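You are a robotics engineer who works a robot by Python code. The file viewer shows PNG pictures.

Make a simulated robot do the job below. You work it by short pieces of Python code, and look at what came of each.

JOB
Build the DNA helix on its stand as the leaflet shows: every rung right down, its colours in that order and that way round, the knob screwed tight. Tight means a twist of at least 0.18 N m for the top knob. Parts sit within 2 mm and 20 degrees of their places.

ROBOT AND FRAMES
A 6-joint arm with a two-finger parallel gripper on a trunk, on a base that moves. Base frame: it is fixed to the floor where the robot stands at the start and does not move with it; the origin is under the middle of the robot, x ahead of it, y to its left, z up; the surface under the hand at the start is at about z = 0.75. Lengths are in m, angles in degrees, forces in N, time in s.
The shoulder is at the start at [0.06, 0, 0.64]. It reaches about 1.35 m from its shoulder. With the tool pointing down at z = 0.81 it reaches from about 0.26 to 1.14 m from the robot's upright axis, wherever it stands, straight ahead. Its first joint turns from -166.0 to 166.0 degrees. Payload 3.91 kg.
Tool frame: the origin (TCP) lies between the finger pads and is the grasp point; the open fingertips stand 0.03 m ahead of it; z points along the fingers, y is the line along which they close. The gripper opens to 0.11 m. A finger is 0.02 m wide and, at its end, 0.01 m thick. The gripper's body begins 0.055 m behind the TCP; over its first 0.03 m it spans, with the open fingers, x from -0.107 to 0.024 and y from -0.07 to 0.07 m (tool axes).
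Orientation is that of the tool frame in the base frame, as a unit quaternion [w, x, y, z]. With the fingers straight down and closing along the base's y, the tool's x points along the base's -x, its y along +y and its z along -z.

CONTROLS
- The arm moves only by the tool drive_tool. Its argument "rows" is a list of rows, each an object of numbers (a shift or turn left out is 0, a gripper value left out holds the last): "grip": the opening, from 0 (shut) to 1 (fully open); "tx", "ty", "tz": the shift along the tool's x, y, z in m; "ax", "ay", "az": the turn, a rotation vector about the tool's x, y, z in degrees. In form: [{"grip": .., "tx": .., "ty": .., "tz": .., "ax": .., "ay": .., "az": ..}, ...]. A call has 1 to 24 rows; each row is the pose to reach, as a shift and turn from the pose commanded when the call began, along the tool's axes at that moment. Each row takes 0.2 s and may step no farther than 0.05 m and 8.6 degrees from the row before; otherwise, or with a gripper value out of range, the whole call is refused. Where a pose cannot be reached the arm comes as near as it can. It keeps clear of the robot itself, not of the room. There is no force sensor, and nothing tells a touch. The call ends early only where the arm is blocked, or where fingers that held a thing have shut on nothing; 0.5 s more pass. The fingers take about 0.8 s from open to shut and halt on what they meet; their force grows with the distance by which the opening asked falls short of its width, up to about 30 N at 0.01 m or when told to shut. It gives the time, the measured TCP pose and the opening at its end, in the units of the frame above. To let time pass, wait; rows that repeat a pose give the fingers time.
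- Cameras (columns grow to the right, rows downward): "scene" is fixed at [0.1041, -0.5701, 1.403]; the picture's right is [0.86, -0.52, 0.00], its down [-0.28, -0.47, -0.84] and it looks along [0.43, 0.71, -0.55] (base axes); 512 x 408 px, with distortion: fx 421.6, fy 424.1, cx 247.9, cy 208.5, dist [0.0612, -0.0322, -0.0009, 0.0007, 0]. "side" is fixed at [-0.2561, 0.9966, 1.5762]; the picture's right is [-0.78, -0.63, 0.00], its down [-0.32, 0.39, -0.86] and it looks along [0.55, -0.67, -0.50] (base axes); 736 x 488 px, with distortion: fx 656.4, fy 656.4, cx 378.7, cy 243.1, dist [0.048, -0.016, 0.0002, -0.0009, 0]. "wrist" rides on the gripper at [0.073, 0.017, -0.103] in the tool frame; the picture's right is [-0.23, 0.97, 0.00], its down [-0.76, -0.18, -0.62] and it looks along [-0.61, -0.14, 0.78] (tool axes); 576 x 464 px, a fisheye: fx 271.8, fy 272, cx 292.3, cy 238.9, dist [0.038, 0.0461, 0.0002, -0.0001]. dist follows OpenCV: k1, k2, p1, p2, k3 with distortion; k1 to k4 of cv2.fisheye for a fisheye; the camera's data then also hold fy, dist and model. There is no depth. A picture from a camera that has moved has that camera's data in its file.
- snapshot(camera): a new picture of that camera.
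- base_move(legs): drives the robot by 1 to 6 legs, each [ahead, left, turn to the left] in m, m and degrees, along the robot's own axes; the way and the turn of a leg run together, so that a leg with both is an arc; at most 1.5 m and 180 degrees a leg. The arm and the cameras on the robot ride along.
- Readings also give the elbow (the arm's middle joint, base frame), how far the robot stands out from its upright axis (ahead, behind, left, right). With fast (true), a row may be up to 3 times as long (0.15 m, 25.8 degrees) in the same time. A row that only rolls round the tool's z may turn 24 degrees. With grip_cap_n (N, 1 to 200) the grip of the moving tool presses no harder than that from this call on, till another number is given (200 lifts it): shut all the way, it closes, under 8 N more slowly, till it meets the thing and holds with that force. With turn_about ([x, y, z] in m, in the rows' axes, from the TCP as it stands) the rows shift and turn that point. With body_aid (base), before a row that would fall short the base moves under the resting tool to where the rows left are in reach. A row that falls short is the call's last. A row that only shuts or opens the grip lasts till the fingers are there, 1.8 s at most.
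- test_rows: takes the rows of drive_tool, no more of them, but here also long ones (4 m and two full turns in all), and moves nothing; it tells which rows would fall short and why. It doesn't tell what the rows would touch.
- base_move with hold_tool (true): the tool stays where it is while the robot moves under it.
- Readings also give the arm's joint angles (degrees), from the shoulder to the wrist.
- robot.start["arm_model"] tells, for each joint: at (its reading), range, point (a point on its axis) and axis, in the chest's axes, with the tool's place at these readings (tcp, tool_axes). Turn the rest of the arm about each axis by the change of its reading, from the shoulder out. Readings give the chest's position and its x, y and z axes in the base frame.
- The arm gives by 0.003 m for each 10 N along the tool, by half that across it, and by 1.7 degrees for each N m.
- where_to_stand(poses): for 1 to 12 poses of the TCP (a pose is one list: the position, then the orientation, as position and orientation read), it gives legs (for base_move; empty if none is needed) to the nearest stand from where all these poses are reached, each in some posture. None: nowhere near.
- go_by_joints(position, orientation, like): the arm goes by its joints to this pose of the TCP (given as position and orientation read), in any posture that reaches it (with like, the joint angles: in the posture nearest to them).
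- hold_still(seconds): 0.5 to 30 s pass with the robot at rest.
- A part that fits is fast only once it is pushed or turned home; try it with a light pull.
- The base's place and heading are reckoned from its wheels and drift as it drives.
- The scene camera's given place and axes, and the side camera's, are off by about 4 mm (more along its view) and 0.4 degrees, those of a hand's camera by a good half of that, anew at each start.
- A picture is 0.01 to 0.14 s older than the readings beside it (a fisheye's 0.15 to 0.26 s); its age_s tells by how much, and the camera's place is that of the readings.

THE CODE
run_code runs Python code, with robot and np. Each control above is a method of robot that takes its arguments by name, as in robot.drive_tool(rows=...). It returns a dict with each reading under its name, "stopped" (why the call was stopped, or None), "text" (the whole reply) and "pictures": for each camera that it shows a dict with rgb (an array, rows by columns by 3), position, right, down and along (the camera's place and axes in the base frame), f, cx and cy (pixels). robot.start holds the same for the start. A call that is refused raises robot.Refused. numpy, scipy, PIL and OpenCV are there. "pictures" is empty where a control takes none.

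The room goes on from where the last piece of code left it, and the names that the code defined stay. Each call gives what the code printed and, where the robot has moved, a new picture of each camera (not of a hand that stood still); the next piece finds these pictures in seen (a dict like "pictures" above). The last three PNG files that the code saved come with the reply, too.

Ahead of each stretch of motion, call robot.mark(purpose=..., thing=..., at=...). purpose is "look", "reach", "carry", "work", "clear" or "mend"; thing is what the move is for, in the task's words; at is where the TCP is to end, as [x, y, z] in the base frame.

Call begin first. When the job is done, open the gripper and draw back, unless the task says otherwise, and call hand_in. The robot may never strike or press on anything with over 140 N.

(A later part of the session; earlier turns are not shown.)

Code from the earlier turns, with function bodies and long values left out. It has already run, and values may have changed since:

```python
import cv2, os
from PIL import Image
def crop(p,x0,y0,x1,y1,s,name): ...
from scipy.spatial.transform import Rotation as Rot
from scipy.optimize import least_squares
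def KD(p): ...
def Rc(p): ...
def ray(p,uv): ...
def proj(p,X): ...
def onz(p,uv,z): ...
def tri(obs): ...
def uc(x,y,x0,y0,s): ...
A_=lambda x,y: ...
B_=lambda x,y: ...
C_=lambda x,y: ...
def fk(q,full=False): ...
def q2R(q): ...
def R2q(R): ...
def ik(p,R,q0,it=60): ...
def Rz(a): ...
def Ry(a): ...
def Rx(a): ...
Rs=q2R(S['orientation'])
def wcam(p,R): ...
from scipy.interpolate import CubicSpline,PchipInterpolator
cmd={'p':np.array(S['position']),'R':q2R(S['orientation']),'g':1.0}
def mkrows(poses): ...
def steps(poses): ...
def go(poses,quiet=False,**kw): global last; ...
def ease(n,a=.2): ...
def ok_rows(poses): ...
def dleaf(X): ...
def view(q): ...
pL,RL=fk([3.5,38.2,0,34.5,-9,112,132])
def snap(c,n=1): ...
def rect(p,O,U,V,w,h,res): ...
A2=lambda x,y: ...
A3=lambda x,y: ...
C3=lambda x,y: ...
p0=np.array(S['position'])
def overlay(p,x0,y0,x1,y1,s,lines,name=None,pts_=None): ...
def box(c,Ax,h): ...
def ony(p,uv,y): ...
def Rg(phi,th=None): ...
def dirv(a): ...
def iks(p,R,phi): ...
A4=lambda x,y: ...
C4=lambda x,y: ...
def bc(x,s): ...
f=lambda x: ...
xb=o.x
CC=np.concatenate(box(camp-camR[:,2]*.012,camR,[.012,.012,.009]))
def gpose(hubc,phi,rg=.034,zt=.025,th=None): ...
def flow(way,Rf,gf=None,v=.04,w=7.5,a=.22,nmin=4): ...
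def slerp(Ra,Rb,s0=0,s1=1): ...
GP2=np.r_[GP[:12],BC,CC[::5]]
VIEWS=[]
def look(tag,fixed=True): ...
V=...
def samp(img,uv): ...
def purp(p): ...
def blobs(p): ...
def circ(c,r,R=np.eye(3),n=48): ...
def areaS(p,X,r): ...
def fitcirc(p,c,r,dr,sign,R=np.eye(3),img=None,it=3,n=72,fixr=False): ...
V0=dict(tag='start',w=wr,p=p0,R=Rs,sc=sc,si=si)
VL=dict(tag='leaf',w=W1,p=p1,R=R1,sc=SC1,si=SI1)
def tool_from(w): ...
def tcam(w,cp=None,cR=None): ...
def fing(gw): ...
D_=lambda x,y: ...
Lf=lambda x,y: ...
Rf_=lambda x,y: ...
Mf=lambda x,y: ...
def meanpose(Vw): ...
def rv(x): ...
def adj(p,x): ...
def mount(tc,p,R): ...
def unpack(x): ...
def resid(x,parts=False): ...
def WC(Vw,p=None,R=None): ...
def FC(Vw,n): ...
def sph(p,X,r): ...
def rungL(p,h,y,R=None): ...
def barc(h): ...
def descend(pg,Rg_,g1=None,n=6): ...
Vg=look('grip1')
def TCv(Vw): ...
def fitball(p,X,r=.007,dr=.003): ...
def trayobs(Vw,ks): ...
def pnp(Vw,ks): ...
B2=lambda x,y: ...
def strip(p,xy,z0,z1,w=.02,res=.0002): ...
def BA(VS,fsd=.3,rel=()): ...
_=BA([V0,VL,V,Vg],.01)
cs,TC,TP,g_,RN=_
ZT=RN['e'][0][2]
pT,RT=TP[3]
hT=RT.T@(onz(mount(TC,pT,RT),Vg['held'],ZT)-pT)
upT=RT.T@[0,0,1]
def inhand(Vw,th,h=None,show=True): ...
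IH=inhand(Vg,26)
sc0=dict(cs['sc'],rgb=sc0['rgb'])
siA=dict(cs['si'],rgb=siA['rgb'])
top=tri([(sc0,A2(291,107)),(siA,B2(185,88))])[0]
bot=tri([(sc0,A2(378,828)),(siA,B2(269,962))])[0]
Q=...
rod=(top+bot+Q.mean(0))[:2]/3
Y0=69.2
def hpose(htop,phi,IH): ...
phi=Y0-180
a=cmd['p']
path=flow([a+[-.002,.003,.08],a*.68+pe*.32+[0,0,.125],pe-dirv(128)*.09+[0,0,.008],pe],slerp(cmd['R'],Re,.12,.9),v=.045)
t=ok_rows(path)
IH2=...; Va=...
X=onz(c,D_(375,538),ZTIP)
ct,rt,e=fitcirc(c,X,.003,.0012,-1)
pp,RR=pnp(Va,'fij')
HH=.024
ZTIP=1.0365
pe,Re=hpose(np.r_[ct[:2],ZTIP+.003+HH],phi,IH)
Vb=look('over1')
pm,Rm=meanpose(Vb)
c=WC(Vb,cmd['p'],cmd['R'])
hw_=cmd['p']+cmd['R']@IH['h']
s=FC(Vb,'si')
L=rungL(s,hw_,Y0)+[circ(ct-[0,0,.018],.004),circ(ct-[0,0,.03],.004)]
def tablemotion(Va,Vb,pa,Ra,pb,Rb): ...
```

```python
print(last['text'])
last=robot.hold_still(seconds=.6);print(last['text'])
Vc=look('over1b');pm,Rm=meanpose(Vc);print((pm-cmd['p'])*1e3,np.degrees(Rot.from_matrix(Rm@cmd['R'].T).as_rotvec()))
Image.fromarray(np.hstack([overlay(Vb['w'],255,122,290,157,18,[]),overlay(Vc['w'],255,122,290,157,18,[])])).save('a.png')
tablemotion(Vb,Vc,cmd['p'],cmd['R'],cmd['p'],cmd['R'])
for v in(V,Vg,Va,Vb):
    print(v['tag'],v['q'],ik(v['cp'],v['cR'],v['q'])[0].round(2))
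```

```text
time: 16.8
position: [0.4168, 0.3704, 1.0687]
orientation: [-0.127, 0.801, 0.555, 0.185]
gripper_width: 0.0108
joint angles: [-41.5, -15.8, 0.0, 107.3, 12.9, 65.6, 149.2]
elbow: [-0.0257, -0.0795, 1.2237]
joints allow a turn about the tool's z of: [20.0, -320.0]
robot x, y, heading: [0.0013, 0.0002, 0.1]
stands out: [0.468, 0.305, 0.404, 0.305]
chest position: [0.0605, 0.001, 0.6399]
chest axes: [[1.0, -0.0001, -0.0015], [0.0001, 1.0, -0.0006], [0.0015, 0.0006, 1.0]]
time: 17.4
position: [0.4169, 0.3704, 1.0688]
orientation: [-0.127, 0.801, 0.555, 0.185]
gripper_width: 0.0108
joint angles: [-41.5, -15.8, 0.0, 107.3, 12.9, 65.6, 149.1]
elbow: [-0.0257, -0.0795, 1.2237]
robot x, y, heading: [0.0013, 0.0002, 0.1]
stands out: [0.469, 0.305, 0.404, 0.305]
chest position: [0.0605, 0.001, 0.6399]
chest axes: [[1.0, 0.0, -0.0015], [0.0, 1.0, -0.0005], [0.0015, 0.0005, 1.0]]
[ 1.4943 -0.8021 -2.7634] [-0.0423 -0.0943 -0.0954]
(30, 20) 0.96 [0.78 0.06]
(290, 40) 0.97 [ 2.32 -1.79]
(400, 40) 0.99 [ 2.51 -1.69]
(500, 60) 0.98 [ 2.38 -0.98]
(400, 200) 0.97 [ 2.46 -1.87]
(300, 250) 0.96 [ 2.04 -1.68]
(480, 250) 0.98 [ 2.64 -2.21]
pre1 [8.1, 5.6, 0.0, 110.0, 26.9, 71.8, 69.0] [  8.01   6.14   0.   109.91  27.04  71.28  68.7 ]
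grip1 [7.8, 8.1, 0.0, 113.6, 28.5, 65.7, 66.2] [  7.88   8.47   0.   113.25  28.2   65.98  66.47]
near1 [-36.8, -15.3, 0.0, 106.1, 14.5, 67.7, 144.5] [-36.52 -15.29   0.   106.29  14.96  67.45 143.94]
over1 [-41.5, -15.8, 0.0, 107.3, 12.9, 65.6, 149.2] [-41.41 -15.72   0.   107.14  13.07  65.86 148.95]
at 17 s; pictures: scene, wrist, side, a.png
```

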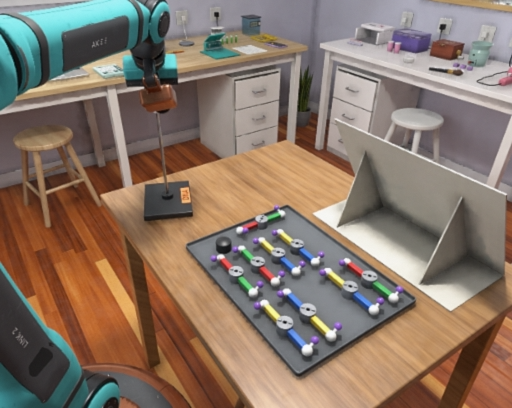

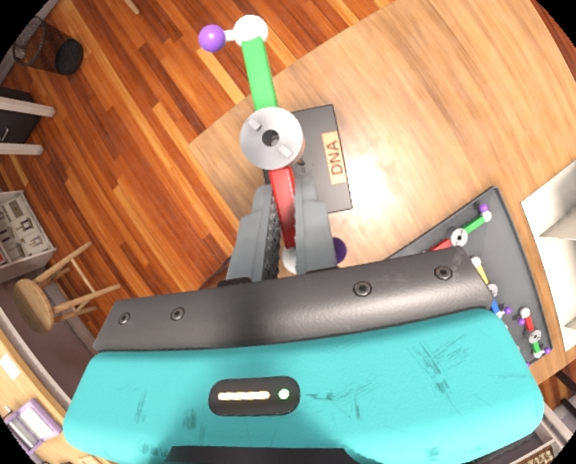

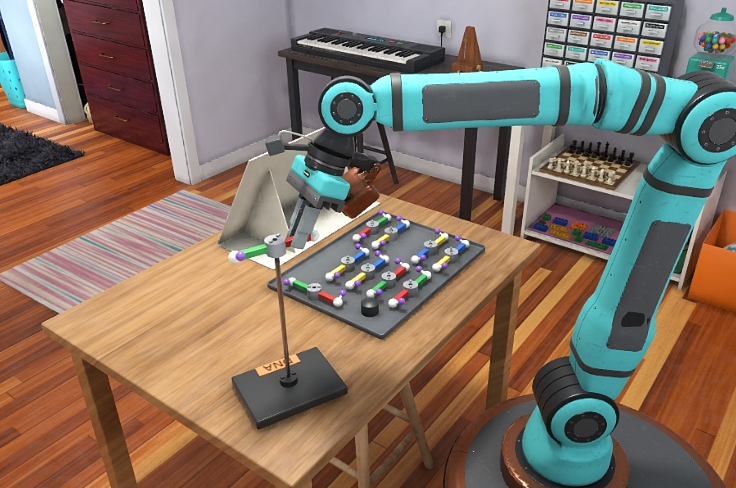

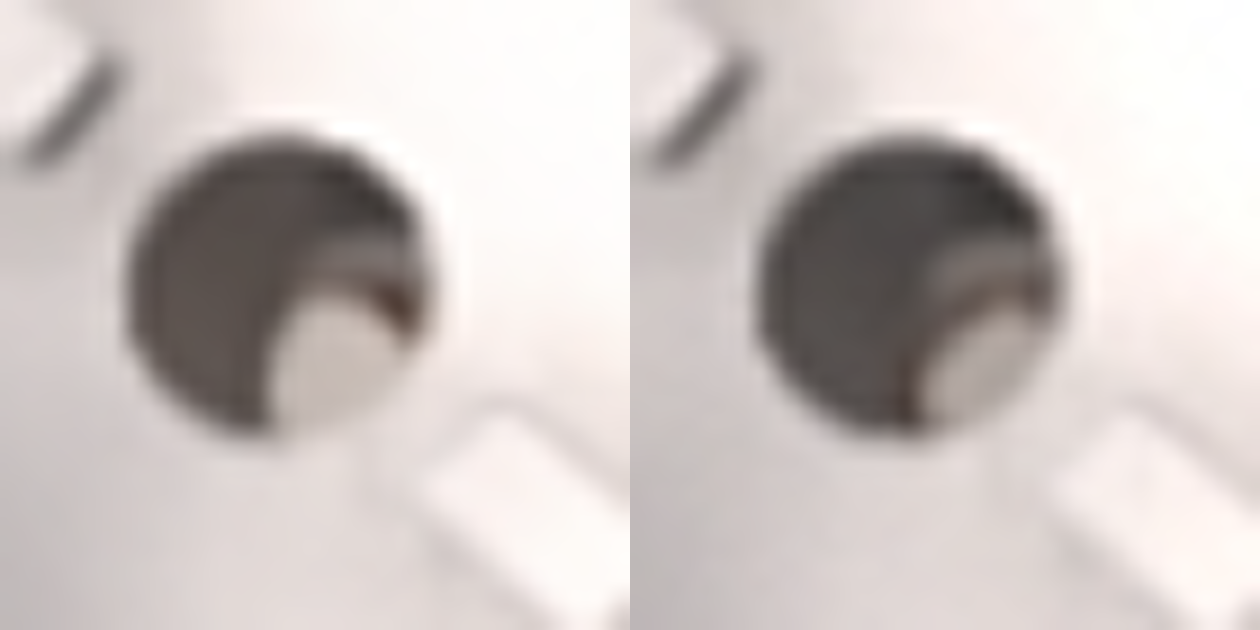

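```python
def ease(n,a=.2):
    t=np.linspace(0,1,2001);v=np.minimum(1,np.minimum(t/a,(1-t)/a));s=np.cumsum(v);s/=s[-1]
    return np.interp(np.minimum(1,np.arange(1,n+1)/(n-.8)),t,s)
def prof(zs,vs,dt=.2):
    """depths for rows: piecewise-linear speed (m per row) over depth"""
    out=[];z=0
    while z<zs[-1]-1e-6:
        z=min(zs[-1],z+np.interp(z,zs,vs));out.append(z)
    return out
def err():
    pm,Rm=meanpose(VIEWS[-1]);print('read-cmd mm',((pm-cmd['p'])*1e3).round(1),'deg',np.degrees(Rot.from_matrix(Rm@cmd['R'].T).as_rotvec()).round(2))
cmd['p']=cmd['p']+[.0007,-.0003,-.002]
a=cmd['p'].copy();d=dirv(160)*.0009
zs=[.002,.006,.011,.018,.028,.042,.06,.078,.092,.099,.1]
go([(a+d-[0,0,z],cmd['R']) for z in zs])
Vd=look('mid1');err();inhand(Vd,26)
crop(Vd['w'],110,0,390,280,4,'a.png');crop(Vd['si'],210,160,400,440,4,'b.png')
```

```text
t 19.9 pos [0.416, 0.3711, 0.9712] err mm [0.1 0.4 1.6] deg [-0.04 -0.17 -0.1 ] w 0.0108 q [-41.7, -15.5, 0.0, 117.5, 14.1, 55.3, 146.7]
read-cmd mm [-0.2  0.5  1.2] deg [-0.04 -0.21 -0.2 ]
hub off mm [ 0.4  -0.06  2.1 ] r 16.1 hole [-0.19 -0.19 -0.  ] 4.6 yaw -0.72 px [270.15 137.58] [211.71  37.61]
at 20 s; pictures: scene, wrist, side, a.png, b.png
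```

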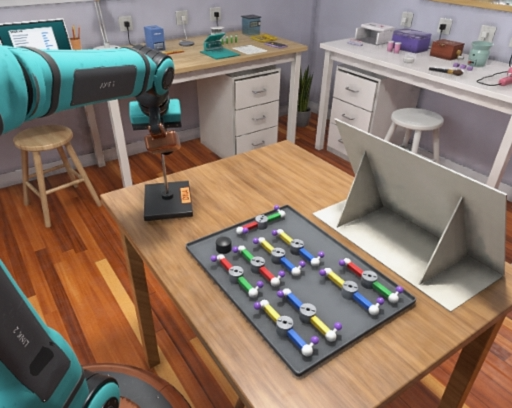

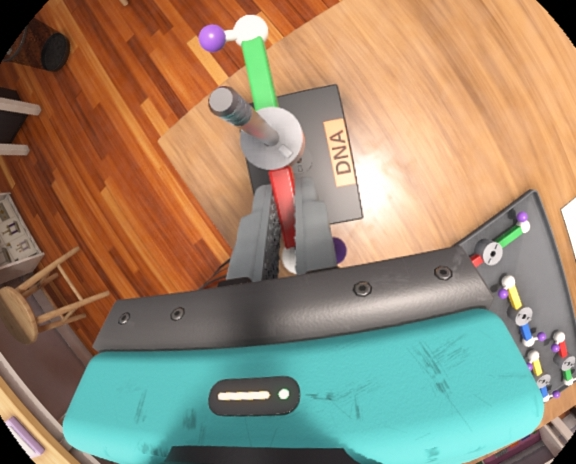

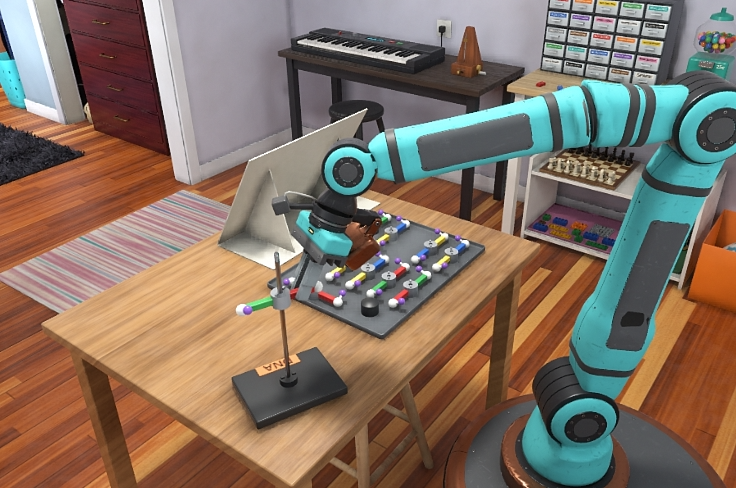

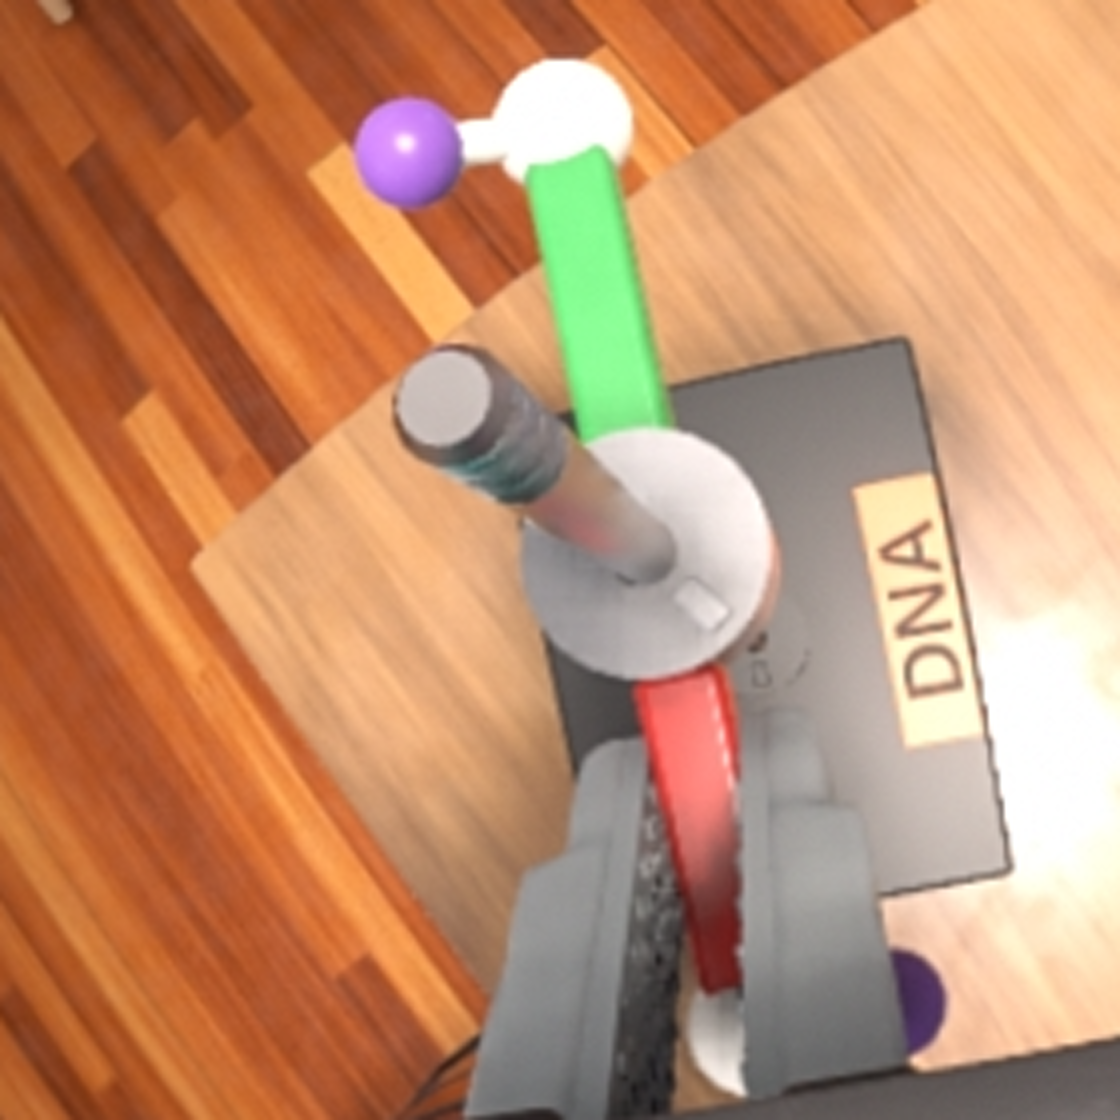

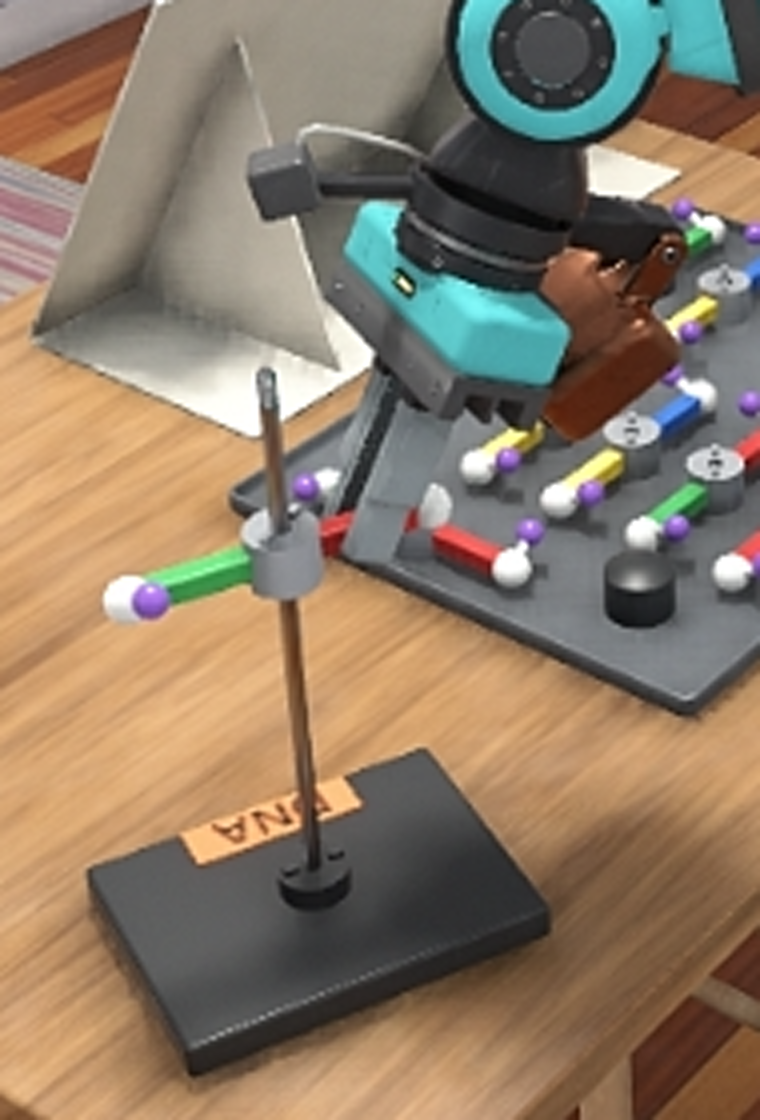

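```python
E_=lambda x,y:uc(x,y,110,0,4)
pm,Rm=meanpose(Vd);c=WC(Vd);hw_=pm+Rm@IH['h'];print('hub',hw_)
for z in(1.034,1.036,1.038):
    X=onz(c,E_(445,397),z);ct,rt,e=fitcirc(c,X,.003,.0007,-1);print(ct,rt,e)
for z in(.764,.766,.768):
    P=onz(c,[E_(908,337),E_(1013,873),E_(854,488),E_(905,749)],z);v=P[0]-P[1];v2=P[2]-P[3];print(P[:2],np.linalg.norm(v),np.degrees(np.arctan2(v[1],v[0])),np.degrees(np.arctan2(v2[1],v2[0])))
xx=Rm@(gpose([0,0,0],0,th=26)[1].T@[-1,0,0]);print('tool az',np.degrees(np.arctan2(xx[1],xx[0])),'up',Rm@upT)
def shift(a,b,x0,y0,x1,y1):
    A,B=[cv2.cvtColor(p['rgb'][y0:y1,x0:x1],cv2.COLOR_RGB2GRAY).astype(np.float32) for p in(a,b)]
    cc,M=cv2.findTransformECC(A,B,np.eye(2,3,dtype=np.float32),cv2.MOTION_TRANSLATION,(3,60,1e-5),None,1);return round(cc,3),M[:,2].round(2)
print('tip',shift(siA,Vd['si'],269,246,284,264),'plate',shift(siA,Vd['si'],245,410,275,435),shift(siA,Vd['si'],330,375,355,402))
```

```text
hub [0.4313 0.4129 0.9627]
[0.4315 0.4131 1.034 ] 0.003083562510197834 1.5931108501346858e-05
[0.4318 0.4122 1.036 ] 0.0029892598920880447 1.5475079574506743e-05
[0.4321 0.4113 1.038 ] 0.0028949630604788706 1.5175615902537389e-05
[[0.5217 0.4684 0.764 ]
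 [0.4618 0.3106 0.764 ]] 0.16877703471661698 69.2144719594662 68.89603304218191
[[0.5212 0.4679 0.766 ]
 [0.4617 0.311  0.766 ]] 0.16777046008093494 69.21447195946621 68.89603304218193
[[0.5207 0.4674 0.768 ]
 [0.4616 0.3115 0.768 ]] 0.166763885445253 69.21447195946624 68.89603304218194
tool az 69.29611045815936 up [ 0.0013 -0.0012  1.    ]
tip (0.994, array([-0.02, -0.  ], dtype=float32)) plate (0.964, array([-0.02, -0.11], dtype=float32)) (0.903, array([-0.22,  0.25], dtype=float32))
at 20 s; pictures: none, as the robot has not moved
```

```python
a=cmd['p'].copy();d=-dirv(160)*.0003
zs=[.008,.024,.042,.058,.072,.086,.102,.12,.136,.147,.154,.158,.1607,.1618,.162]
go([(a+d-[0,0,z],cmd['R']) for z in zs])
Ve=look('seat1');err();inhand(Ve,26);SEAT=[cmd['p']+cmd['R']@IH['h']];print(SEAT)
print('tip',shift(siA,Ve['si'],269,246,284,264),'plate',shift(siA,Ve['si'],245,415,275,435))
crop(Ve['w'],110,0,390,280,4,'a.png');crop(Ve['si'],220,240,400,440,6,'b.png')
```

```text
t 23.1 pos [0.4166, 0.3712, 0.8133] err mm [0.5 0.6 5.7] deg [ 1.12 -0.38 -0.12] w 0.0108 q [-41.3, -11.0, 0.0, 131.1, 20.7, 37.3, 137.8]
read-cmd mm [ 0.1 -0.1  5.4] deg [ 1.1  -0.39 -0.07]
hub off mm [ 0.37 -0.1   1.93] r 16.12 hole [-0.15 -0.13  0.  ] 4.55 yaw -0.66 px [270.12 137.59] [211.64  37.81]
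[array([0.4316, 0.4123, 0.7995])]
tip (0.994, array([-0.01,  0.08], dtype=float32)) plate (1.0, array([ 0.01, -0.  ], dtype=float32))
at 23 s; pictures: scene, wrist, side, a.png, b.png
```

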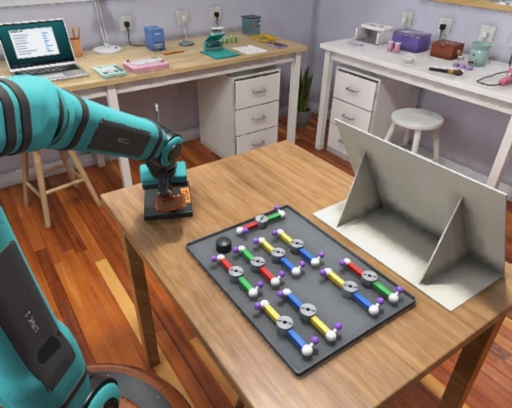

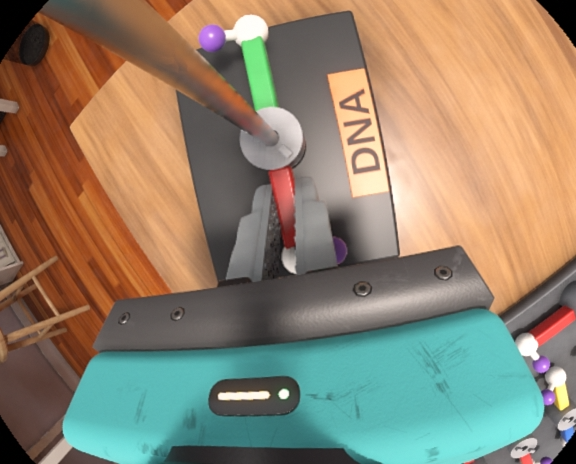

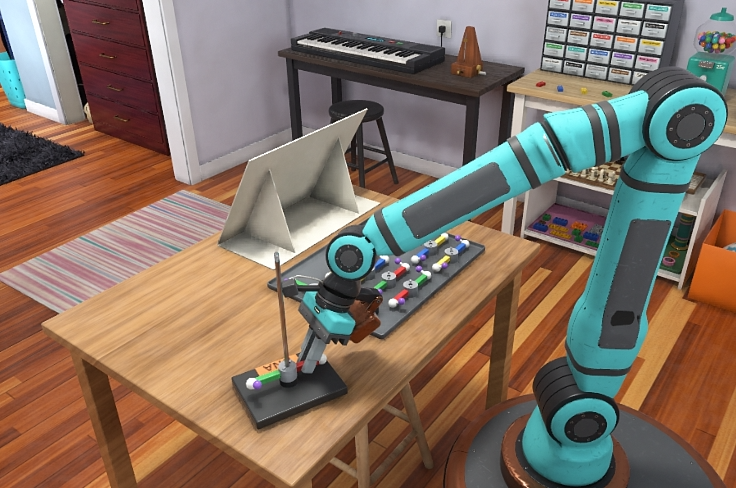

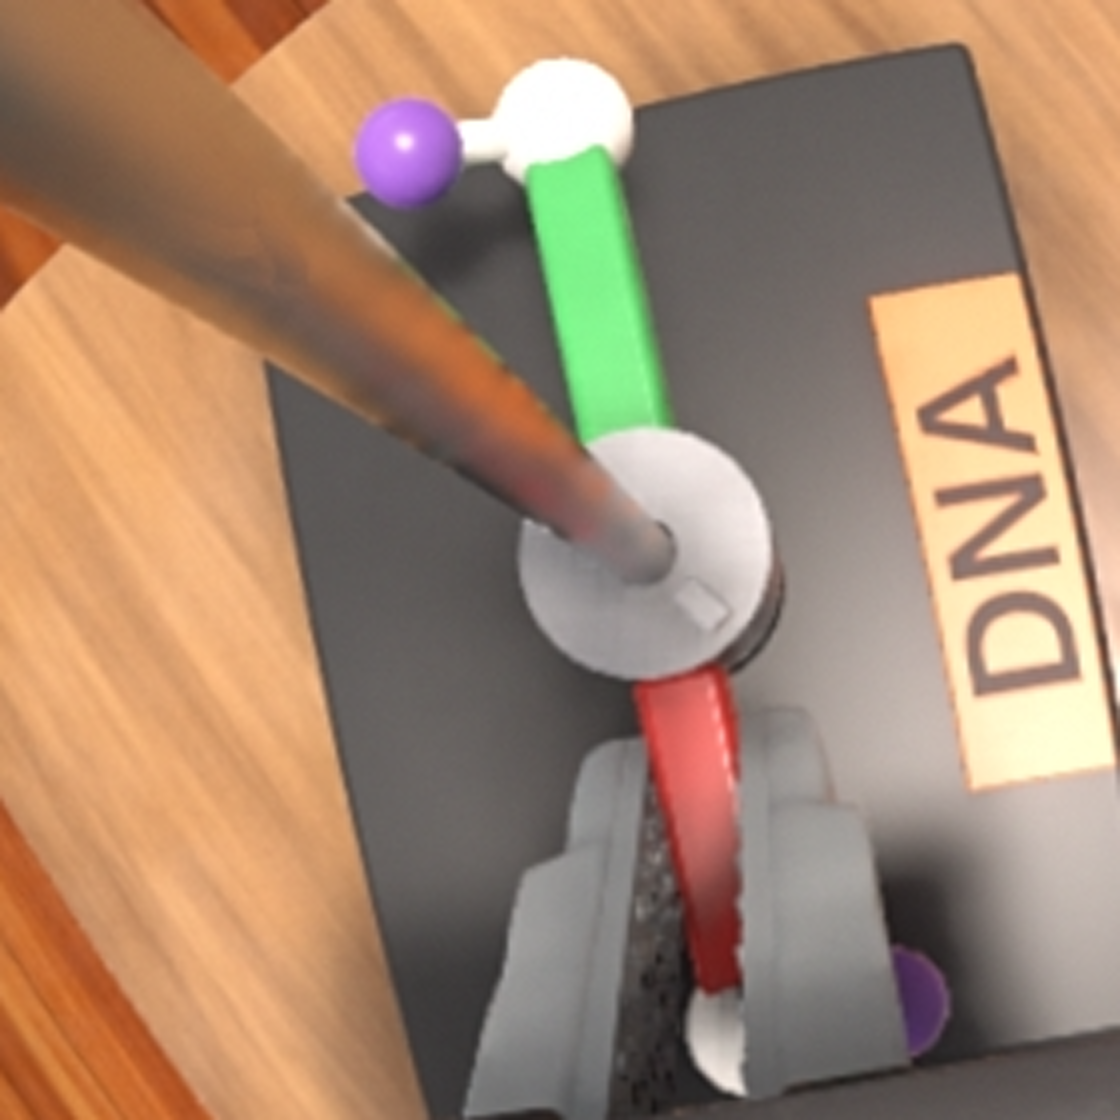

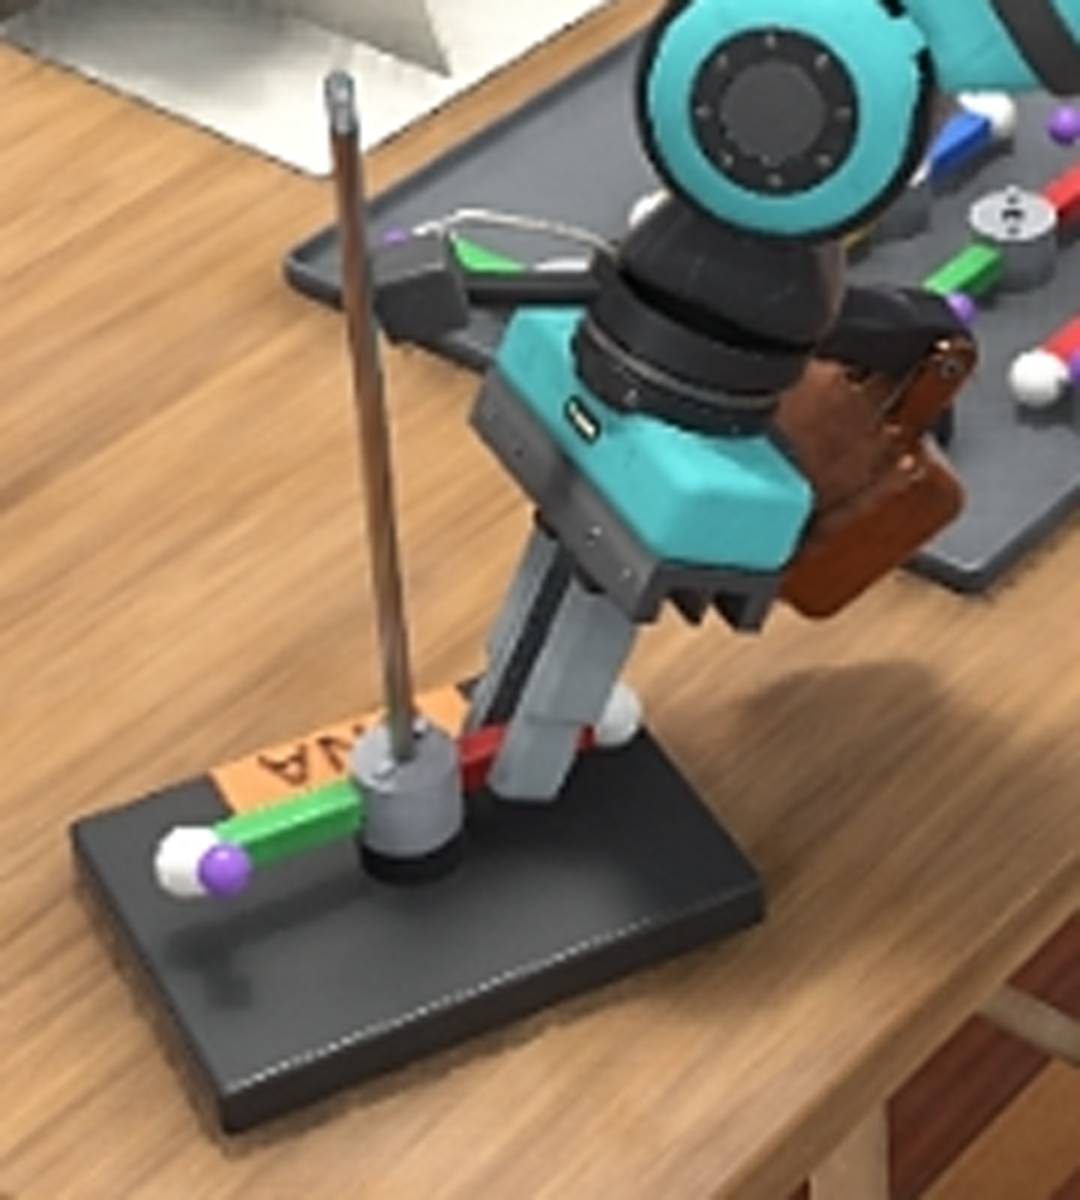

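```python
Ve['si']=snap('side',8);s=FC(Ve,'si');pm,Rm=meanpose(Ve);hw_=pm+Rm@IH['h'];print(hw_)
rodF=np.array([.4323,.4122])
def gam(im,g=.6):return (255*(im/255.)**g).astype(np.uint8)
L=[circ(np.r_[rodF,z],.016) for z in(.766,.778,.802)]
top_=np.hstack([gam(overlay(p,268,352,308,394,15,[])) for p in(siA,s)]);bot_=np.hstack([gam(overlay(p,268,352,308,394,15,L)) for p in(siA,s)])
Image.fromarray(np.vstack([top_,bot_])).save('a.png')
def ballz(cam,az,z0,xy=None):
    X=np.r_[rodF if xy is None else xy,z0]+dirv(az+18)*.066;B=blobs(cam);u=proj(cam,X);d=np.linalg.norm(B[:,:2]-u,axis=1);i=d.argmin()
    if d[i]>6:return None
    o=least_squares(lambda x:proj(cam,np.r_[rodF if xy is None else xy,x[1]]+dirv(x[0]+18)*.066)-B[i,:2],[az,z0],x_scale=[1,.001])
    return o.x.round(4),round(B[i,2]/areaS(cam,X,.007),2),(B[i,:2]-u).round(2)
print(ballz(s,Y0,.802))
c=WC(Ve);print(onz(c,[E_(968,42),E_(869,297),E_(972,792)],.766),onz(WC(Vd),[E_(908,337),E_(854,488),E_(905,749)],.766))
print([tri([(c,E_(*a)),(WC(Vd),E_(*b))]) for a,b in(((968,42),(908,337)),((869,297),(854,488)))])
```

```text
[0.4318 0.4124 0.8058]
(array([68.3609,  0.8048]), np.float64(1.09), array([-0.52, -1.53]))
[[0.5228 0.4687 0.766 ]
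 [0.4828 0.4378 0.766 ]
 [0.4537 0.3606 0.766 ]] [[0.5212 0.4679 0.766 ]
 [0.4817 0.4365 0.766 ]
 [0.4526 0.3612 0.766 ]]
[(array([0.5202, 0.4664, 0.7711]), [array([-0.5, -0.1]), array([0.3, 0. ])]), (array([0.4807, 0.4352, 0.7742]), [array([-0.2, -0. ]), array([0.1, 0. ])])]
at 23 s; pictures: a.png
```

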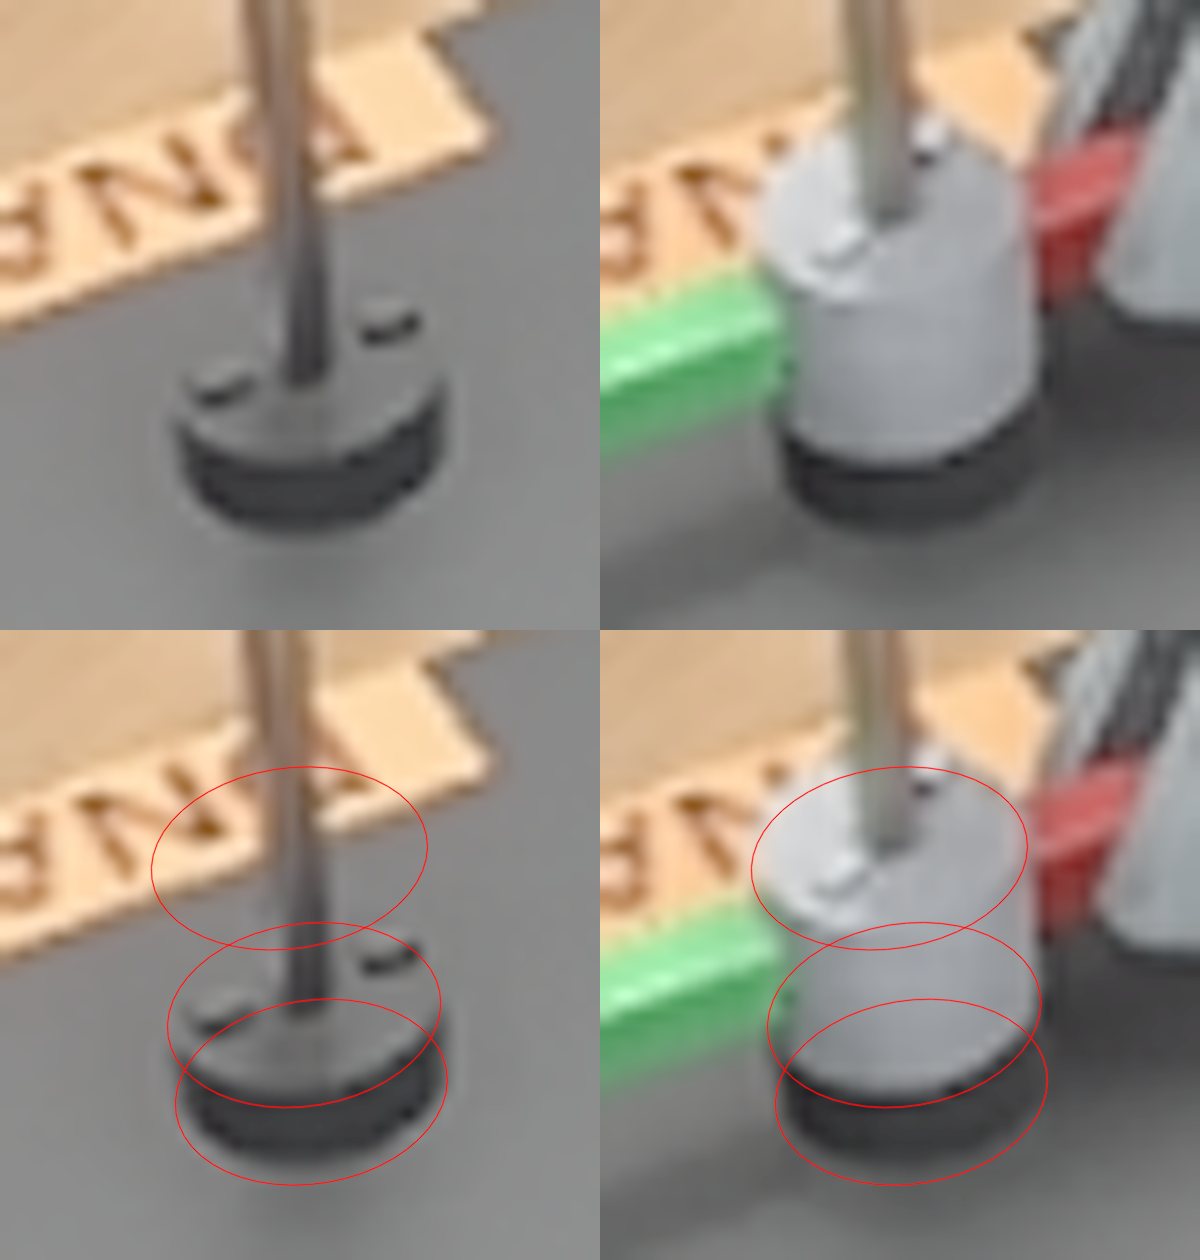

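```python
def T4(p,R):
    T=np.eye(4);T[:3,:3]=R;T[:3,3]=p;return T
inv=np.linalg.inv
segs=[((p0,Rs),(pL,RL),VL),((pL,RL),(V['cp'],V['cR']),V),((V['cp']+[-.0023,-.0016,.0029],rv([0,.25,0])@V['cR']),(Vg['cp'],Vg['cR']),Vg),
(((Vg['cp']+pT)/2,rv([0,-.2,.05])@Vg['cR']),(Va['cp'],Va['cR']),Va),(meanpose(Va),(Vb['cp'],Vb['cR']),Vb),((Vb['cp']+[.0007,-.0003,-.002],Vb['cR']),(Vd['cp'],Vd['cR']),Vd),((Vd['cp'],Vd['cR']),(Ve['cp'],Ve['cR']),Ve)]
T=T4(p0,Rs);V0['ch']=T
for a,b,v in segs:T=T@inv(T4(*a))@T4(*b);v['ch']=T
use=[V0,VL,V,Vg,Va,Vb,Vd];cen=np.array([.55,.2,.95])
def corr(x):return T4(cen+x[:3]/1e3-rv(x[3:])@cen,rv(x[3:]))
def rs2(x):
    o=[]
    for v in use:
        M=corr(x)@v['ch'];p,R=meanpose(v);o.append(np.r_[(p-M[:3,3])*1e3/.7,np.degrees(Rot.from_matrix(R@M[:3,:3].T).as_rotvec())/.2])
    return np.concatenate(o)
o=least_squares(rs2,np.zeros(6));print(o.x);print((o.fun.reshape(-1,6)*[.7,.7,.7,.2,.2,.2]).round(2))
M=corr(o.x)@Ve['ch'];print('now',(M[:3,3]-cmd['p'])*1e3,np.degrees(Rot.from_matrix(M[:3,:3]@cmd['R'].T).as_rotvec()))
Mnow=M
# stale first close picture: treat it as 2.5 mm higher
V2=dict(V,p=V['p']+[0,0,.005]);o2=BA([V0,VL,V2,Vg],.01)
```

```text
[-1.8935 -1.456   1.087  -0.1631  0.0853  0.0414]
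[[ 0.94  0.47 -1.63  0.12 -0.02 -0.01]
 [ 0.56 -0.19  0.36 -0.11 -0.12  0.13]
 [ 0.01  0.41 -0.1   0.16  0.23 -0.06]
 [-0.54  0.21  0.16  0.24 -0.14  0.02]
 [-0.98  0.03  1.69 -0.25  0.01 -0.11]
 [ 0.48 -0.77 -1.28 -0.3  -0.09 -0.22]
 [-0.48 -0.16  0.8  -0.29 -0.2  -0.32]]
now [0.2957 1.3768 0.4185] [ 0.2476 -0.0145  0.1134]
cost 78.9 [[-2.72  0.23  2.44 -0.37  0.11 -0.19]
 [-1.21  3.63  3.54 -0.   -0.05  0.24]
 [ 2.41  0.05 -4.65 -0.19  0.15 -0.01]] 
g [-2.49 -0.07  0.37 -0.17 -0.34  0.93  0.59] k [-0. -0. -0. -0.] 
 [[ 0.43 -0.15  0.19 -0.01  0.    0.01]
 [-0.09  0.07 -0.38 -0.   -0.    0.  ]
 [-0.66 -0.34  0.39  0.03 -0.    0.03]
 [ 0.33  0.33 -0.08 -0.06  0.01  0.02]]
[0.62, 1.14, 0.53, 0.52, 1.12, 1.02, 0.53, 0.56, 0.6]
at 23 s; pictures: none, as the robot has not moved
```

```python
cs,TC,TP,g_,RN=o2;ZT=RN['e'][0][2];siA=dict(cs['si'],rgb=siA['rgb']);sc0=dict(cs['sc'],rgb=sc0['rgb'])
top=tri([(sc0,A2(291,107)),(siA,B2(185,88))])[0];bot=tri([(sc0,A2(378,828)),(siA,B2(269,962))])[0];print(top,bot,ZT);rodF=(top+bot)[:2]/2
cmd['p'],cmd['R']=Mnow[:3,3].copy(),Mnow[:3,:3].copy()
GO=.22
def yawpath(ph0,th0,ph1,th1,s0,s1,Rend=None):
    D0=Rot.from_matrix(cmd['R']@Rg(ph0,th0).T).as_rotvec();D1=np.zeros(3) if Rend is None else Rot.from_matrix(Rend@Rg(ph1,th1).T).as_rotvec()
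    def Rf(s):
        u=np.clip((s-s0)/(s1-s0),0,1);return Rot.from_rotvec(D0*(1-u)+D1*u).as_matrix()@Rg(ph0+(ph1-ph0)*u,th0+(th1-th0)*u)
    return Rf
GP3=np.concatenate(box(xb[:3],Rz(xb[3])@Ry(xb[4]),xb[5:8]+[.003,.008,0])+box([0,0,-.08],np.eye(3),[.022,.06,.025])+fing(.024)+[CC])
def rodclear(path):
    out=[]
    for P in path:
        X=P[0]+GP3@P[1].T;out.append(np.linalg.norm(X-np.c_[np.tile(rodF,(len(X),1)),np.minimum(X[:,2],1.037)],axis=1).min())
    return np.array(out).round(3)
def plan_reach(k,side,th,ph0,th0,via=None):
    h,y=RN[k];ph=y if side>0 else y-180
    pg,Rg_=gpose(barc(h)-[0,0,.0005],ph,th=th);a=cmd['p']
    way=[a-cmd['R'][:,2]*.05]+([] if via is None else via)+[pg+[0,0,.06],pg+[0,0,.02],pg]
    W=np.array([a]+way);Ls=np.linalg.norm(np.diff(W,axis=0),axis=1).sum()
    return flow(way,yawpath(ph0,th0,ph,th,.045/Ls,1-.045/Ls),v=.045,w=8.3,a=.28),pg,Rg_,ph
robot.mark(purpose='clear',thing='rung 1 (red-green)',at=(cmd['p']-cmd['R'][:,2]*.05).tolist())
a=cmd['p']+[0,0,.004]
go([(a,cmd['R']),(a,cmd['R'],GO)])
Vr=look('rel1');err();print(ballz(FC(Vr,'si'),Y0,.804))
path,pg,Rg_,ph=plan_reach('c',-1,26,phi,26,via=[[.46,.22,.89],[.535,.06,.875]])
t=ok_rows(path);print(len(path),t,rodclear(path));print(np.array([p[0] for p in path]).round(3))
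if t.startswith('every') and last['gripper_width']>.02:
    robot.mark(purpose='reach',thing='rung 2 (blue-yellow)',at=pg.tolist())
    go(path+[(pg,Rg_,0.)]);Vg=look('grip2');err();IH=inhand(Vg,26)
    print(ballz(FC(Vg,'si'),Y0,.804),ballz(FC(Vg,'sc'),Y0+180,.804));crop(Vg['si'],220,240,400,440,5,'b.png')
```

```text
[0.4331 0.4114 1.037 ] [0.4325 0.4118 0.7793] 0.7775057003154168
t 23.9 pos [0.4166, 0.3721, 0.812] err mm [ 0.2  0.1 -0. ] deg [ 0.03  0.17 -0.05] w 0.0248 q [-41.6, -10.7, 0.0, 130.7, 19.7, 38.1, 138.9]
read-cmd mm [0.2 0.1 0.2] deg [-0.01  0.15 -0.07]
(array([68.1876,  0.803 ]), np.float64(1.09), array([-0.38,  0.14]))
17 every row is in reach [0.009 0.012 0.022 0.049 0.087 0.128 0.17  0.212 0.254 0.296 0.338 0.378 0.395 0.395 0.395 0.395 0.395]
[[ 0.415  0.371  0.817]
 [ 0.412  0.366  0.83 ]
 [ 0.409  0.356  0.851]
 [ 0.413  0.329  0.869]
 [ 0.428  0.291  0.881]
 [ 0.446  0.252  0.888]
 [ 0.463  0.212  0.89 ]
 [ 0.482  0.172  0.889]
 [ 0.501  0.133  0.885]
 [ 0.52   0.094  0.88 ]
 [ 0.537  0.055  0.874]
 [ 0.552  0.016  0.863]
 [ 0.558 -0.001  0.837]
 [ 0.558 -0.001  0.811]
 [ 0.558 -0.001  0.794]
 [ 0.558 -0.001  0.788]
 [ 0.558 -0.001  0.787]]
t 29.1 pos [0.5595, 0.0009, 0.7874] err mm [ 1.3  1.4 -0.1] deg [ 0.16  0.14 -0.09] w 0.0112 q [10.2, -2.1, 0.0, 125.3, 28.3, 65.6, 63.7]
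read-cmd mm [ 1.   1.5 -0.1] deg [ 0.21  0.07 -0.06]
hub off mm [-0.26 -0.08  0.45] r 16.09 hole [-0.02 -0.06 -0.  ] 4.27 yaw -0.61 px [270.4  136.68] [212.29  37.8 ]
(array([68.2412,  0.803 ]), np.float64(1.09), array([-0.36,  0.14])) (array([248.5686,   0.8057]), np.float64(1.49), array([-0.32, -0.49]))
at 29 s; pictures: scene, wrist, side, b.png
```

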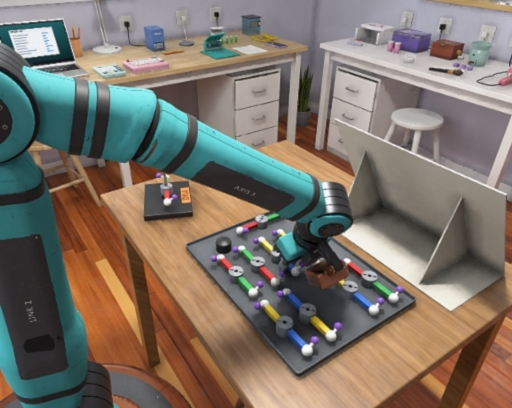

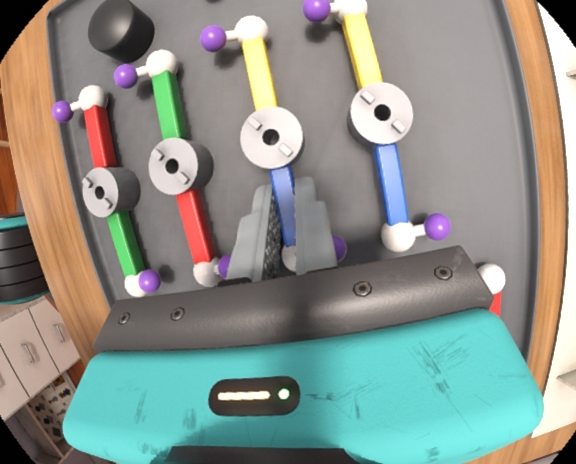

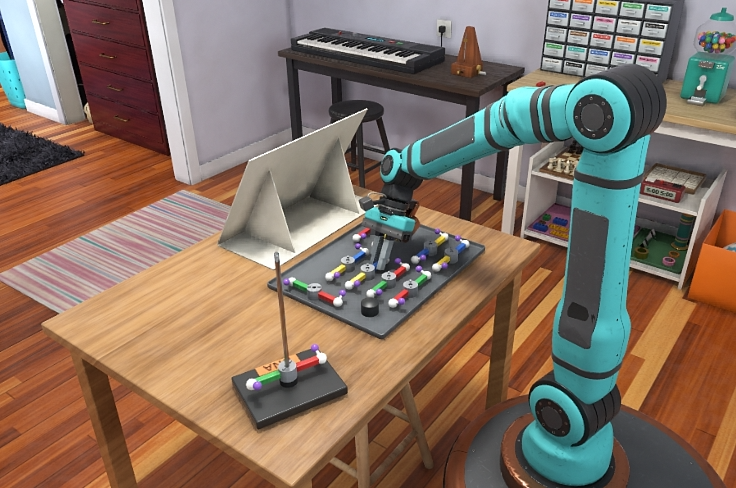

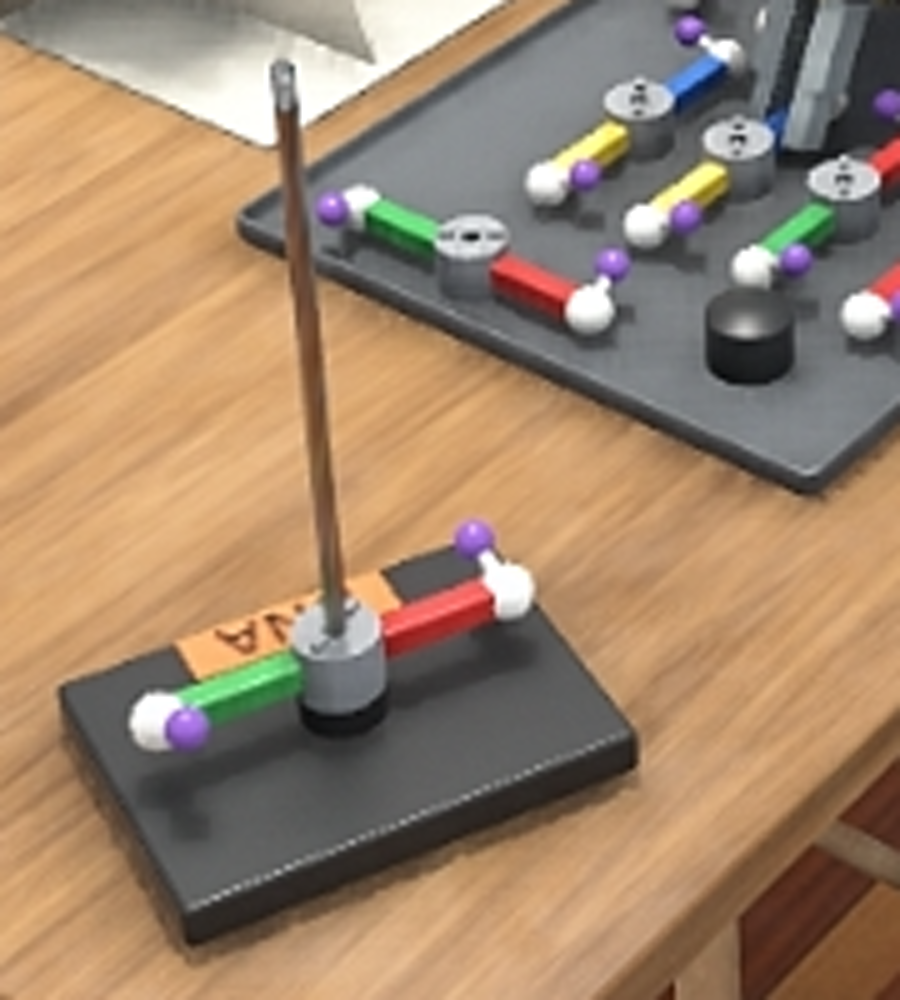

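```python
rodC=np.array([.4321,.4126]);ZTIP=1.037
def pairz(cam,az,z0):
    B=blobs(cam);U=[]
    for o in(0,180):
        X=np.r_[rodF,z0]+dirv(az+o+18)*.066;d=np.linalg.norm(B[:,:2]-proj(cam,X),axis=1);i=d.argmin()
        if d[i]>5:return None
        U.append(B[i,:2])
    U=np.array(U);dd=np.r_[rodF-cam['position'][:2],0];dd/=np.linalg.norm(dd);u=np.array([dd[1],-dd[0],0])
    o=least_squares(lambda x:(proj(cam,np.array([np.r_[rodF,x[1]]+u*x[2]+dirv(x[0]+18+o)*.066 for o in(0,180)]))-U).ravel(),[az,z0,0],x_scale=[1,.001,.001])
    return o.x.round(4),o.fun.round(1)
print(pairz(FC(Vg,'si'),Y0,.804))
def plan_carry(ph0,ph1,IH,hz=.005):
    pe,Re=hpose(np.r_[rodC,ZTIP+hz+HH],ph1,IH);h0=cmd['p']+cmd['R']@IH['h'];h1=pe+Re@IH['h']
    dd=np.r_[(h1-h0)[:2],0];D=np.linalg.norm(dd);dd/=D
    W=np.array([h0,h0+[0,0,.07]+dd*.002,h0+dd*D*.3+[0,0,.21],h1-dd*.09+[0,0,.012],h1-dd*.02+[0,0,.008],h1])
    d=np.r_[0,np.cumsum(np.linalg.norm(np.diff(W,axis=0),axis=1))];sp=PchipInterpolator(d/d[-1],W);u=np.linspace(0,1,600);X=sp(u);L=np.r_[0,np.cumsum(np.linalg.norm(np.diff(X,axis=0),axis=1))]
    Rf=yawpath(ph0,IH['th'],ph1,IH['th'],.05/L[-1],.97,Re)
    for n in range(8,60):
        ps=[(sp(np.interp(s*L[-1],L,u))-Rf(s)@IH['h'],Rf(s)) for s in ease(n,.28)];m=steps(ps).max(0)
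        if m[0]<=.046 and m[1]<=8.3:return ps
def tipfit(Vw,IH,hz,name='a.png'):
    c=TCv(Vw);Rr=gpose([0,0,0],0,th=IH['th'])[1].T;h=IH['h'];up=Rr[:,2];u0=proj(c,h).round().astype(int)
    n=13;ss=4;gx=(np.arange((2*n+1)*ss)+.5)/ss-.5-n;UV=np.stack(np.meshgrid(gx+u0[0],gx+u0[1]),-1).reshape(-1,2);d=ray(c,UV)
    def at(dep):return ((c['position']+d*(((h-up*dep-c['position'])@up)/(d@up))[:,None]-h)@Rr)[:,:2]
    sm=lambda x:np.clip(.5+x/.00015,0,1);a0=sm(.00425-np.linalg.norm(at(0),axis=1));a1=sm(.00425-np.linalg.norm(at(.0205),axis=1));T=at(HH+hz)
    I=c['rgb'][u0[1]-n:u0[1]+n+1,u0[0]-n:u0[0]+n+1].astype(float).min(2)
    def ds(m):return cv2.resize(cv2.GaussianBlur(m.reshape(len(gx),-1),(0,0),ss*.5),(2*n+1,2*n+1),interpolation=cv2.INTER_AREA).ravel()
    k=ds(a0)>.97
    def cost(x):
        r=np.linalg.norm(T-np.array(x)/1e3,axis=1);t=sm(.003-r);t2=sm(.004-r)
        A=np.c_[ds(a0),ds(a0*a1*t),ds(a0*a1*(1-t2))][k];co=np.linalg.solve(A.T@A+np.diag([0,.01,.5]),A.T@I.ravel()[k])
        return np.sqrt(np.mean((A@co-I.ravel()[k])**2))+(50 if co[1]<15 or co[1]>220 else 0),co
    G=[(cost((x,y))[0],x,y) for x in np.arange(-4,4.1,.4) for y in np.arange(-4,4.1,.4)];b=min(G)
    G=[(cost((x,y))[0],x,y) for x in b[1]+np.arange(-.4,.41,.1) for y in b[2]+np.arange(-.4,.41,.1)];b=min(G)
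    off=np.array([b[1],b[2],0])/1e3;ct=h-up*(HH+hz);wv=cmd['R']@Rr@off
    print('tip off (rung axes) mm',(off*1e3).round(2),'base',(wv*1e3).round(2),'fit',round(b[0],1),cost(b[1:])[1].round())
    L=[circ(ct+Rr@off,.003,Rr),(circ(ct,.003,Rr),(0,0,255)),(circ(h,.00425,Rr),(0,255,0)),(circ(h-up*.0205,.00425,Rr),(0,255,0))]
    bx=(u0[0]-15,u0[1]-15,u0[0]+20,u0[1]+20,12)
    Image.fromarray(np.hstack([overlay(c,*bx,[]),overlay(c,*bx,L),overlay(Vw['si'],245,215,315,285,6,[])])).save(name)
    return np.r_[wv[:2],0]
def carry(k,name,ph0,ph1):
    global Vo,IHo,off
    IH['yaw']=-.3;path=plan_carry(ph0,ph1,IH);t=ok_rows(path[:24]);cl=rodclear(path);lf=min(dleaf(p[0]+GP2@p[1].T).min() for p in path);print(len(path),t,cl.min(),round(lf,3))
    if t.startswith('every') and cl.min()>.015 and lf>.025:
        robot.mark(purpose='carry',thing=name,at=hpose(np.r_[rodC,.804+HH*(k-1)],ph1,IH)[0].tolist())
        go(path);Vo=look('over%d'%k);err();IHo=inhand(Vo,IH['th']);off=tipfit(Vo,IHo,.005)
phi=Y0+36-180
carry(2,'rung 2 (blue-yellow)',ph,phi)
```

```text
(array([69.1126,  0.8039, -0.0004]), array([ 0.1, -0.1, -0.1,  0.1]))
18 every row is in reach 0.03 0.188
t 33.6 pos [0.4449, 0.3687, 1.0756] err mm [ 0.6 -0.4 -0.4] deg [-0.1  -0.09 -0.01] w 0.0112 q [-34.8, -9.7, 0.0, 101.4, 24.8, 80.1, 106.6]
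read-cmd mm [ 0.8 -0.4 -0.5] deg [-0.07 -0.07  0.07]
hub off mm [-0.4  -0.18 -0.34] r 16.17 hole [-0.06 -0.04  0.  ] 4.33 yaw -0.75 px [270.41 136.67] [212.84  38.12]
tip off (rung axes) mm [-4.4  1.6  0. ] base [ 0.37  4.67 -0.  ] fit 7.7 [63. 16.  1.]
at 34 s; pictures: scene, wrist, side, a.png
```

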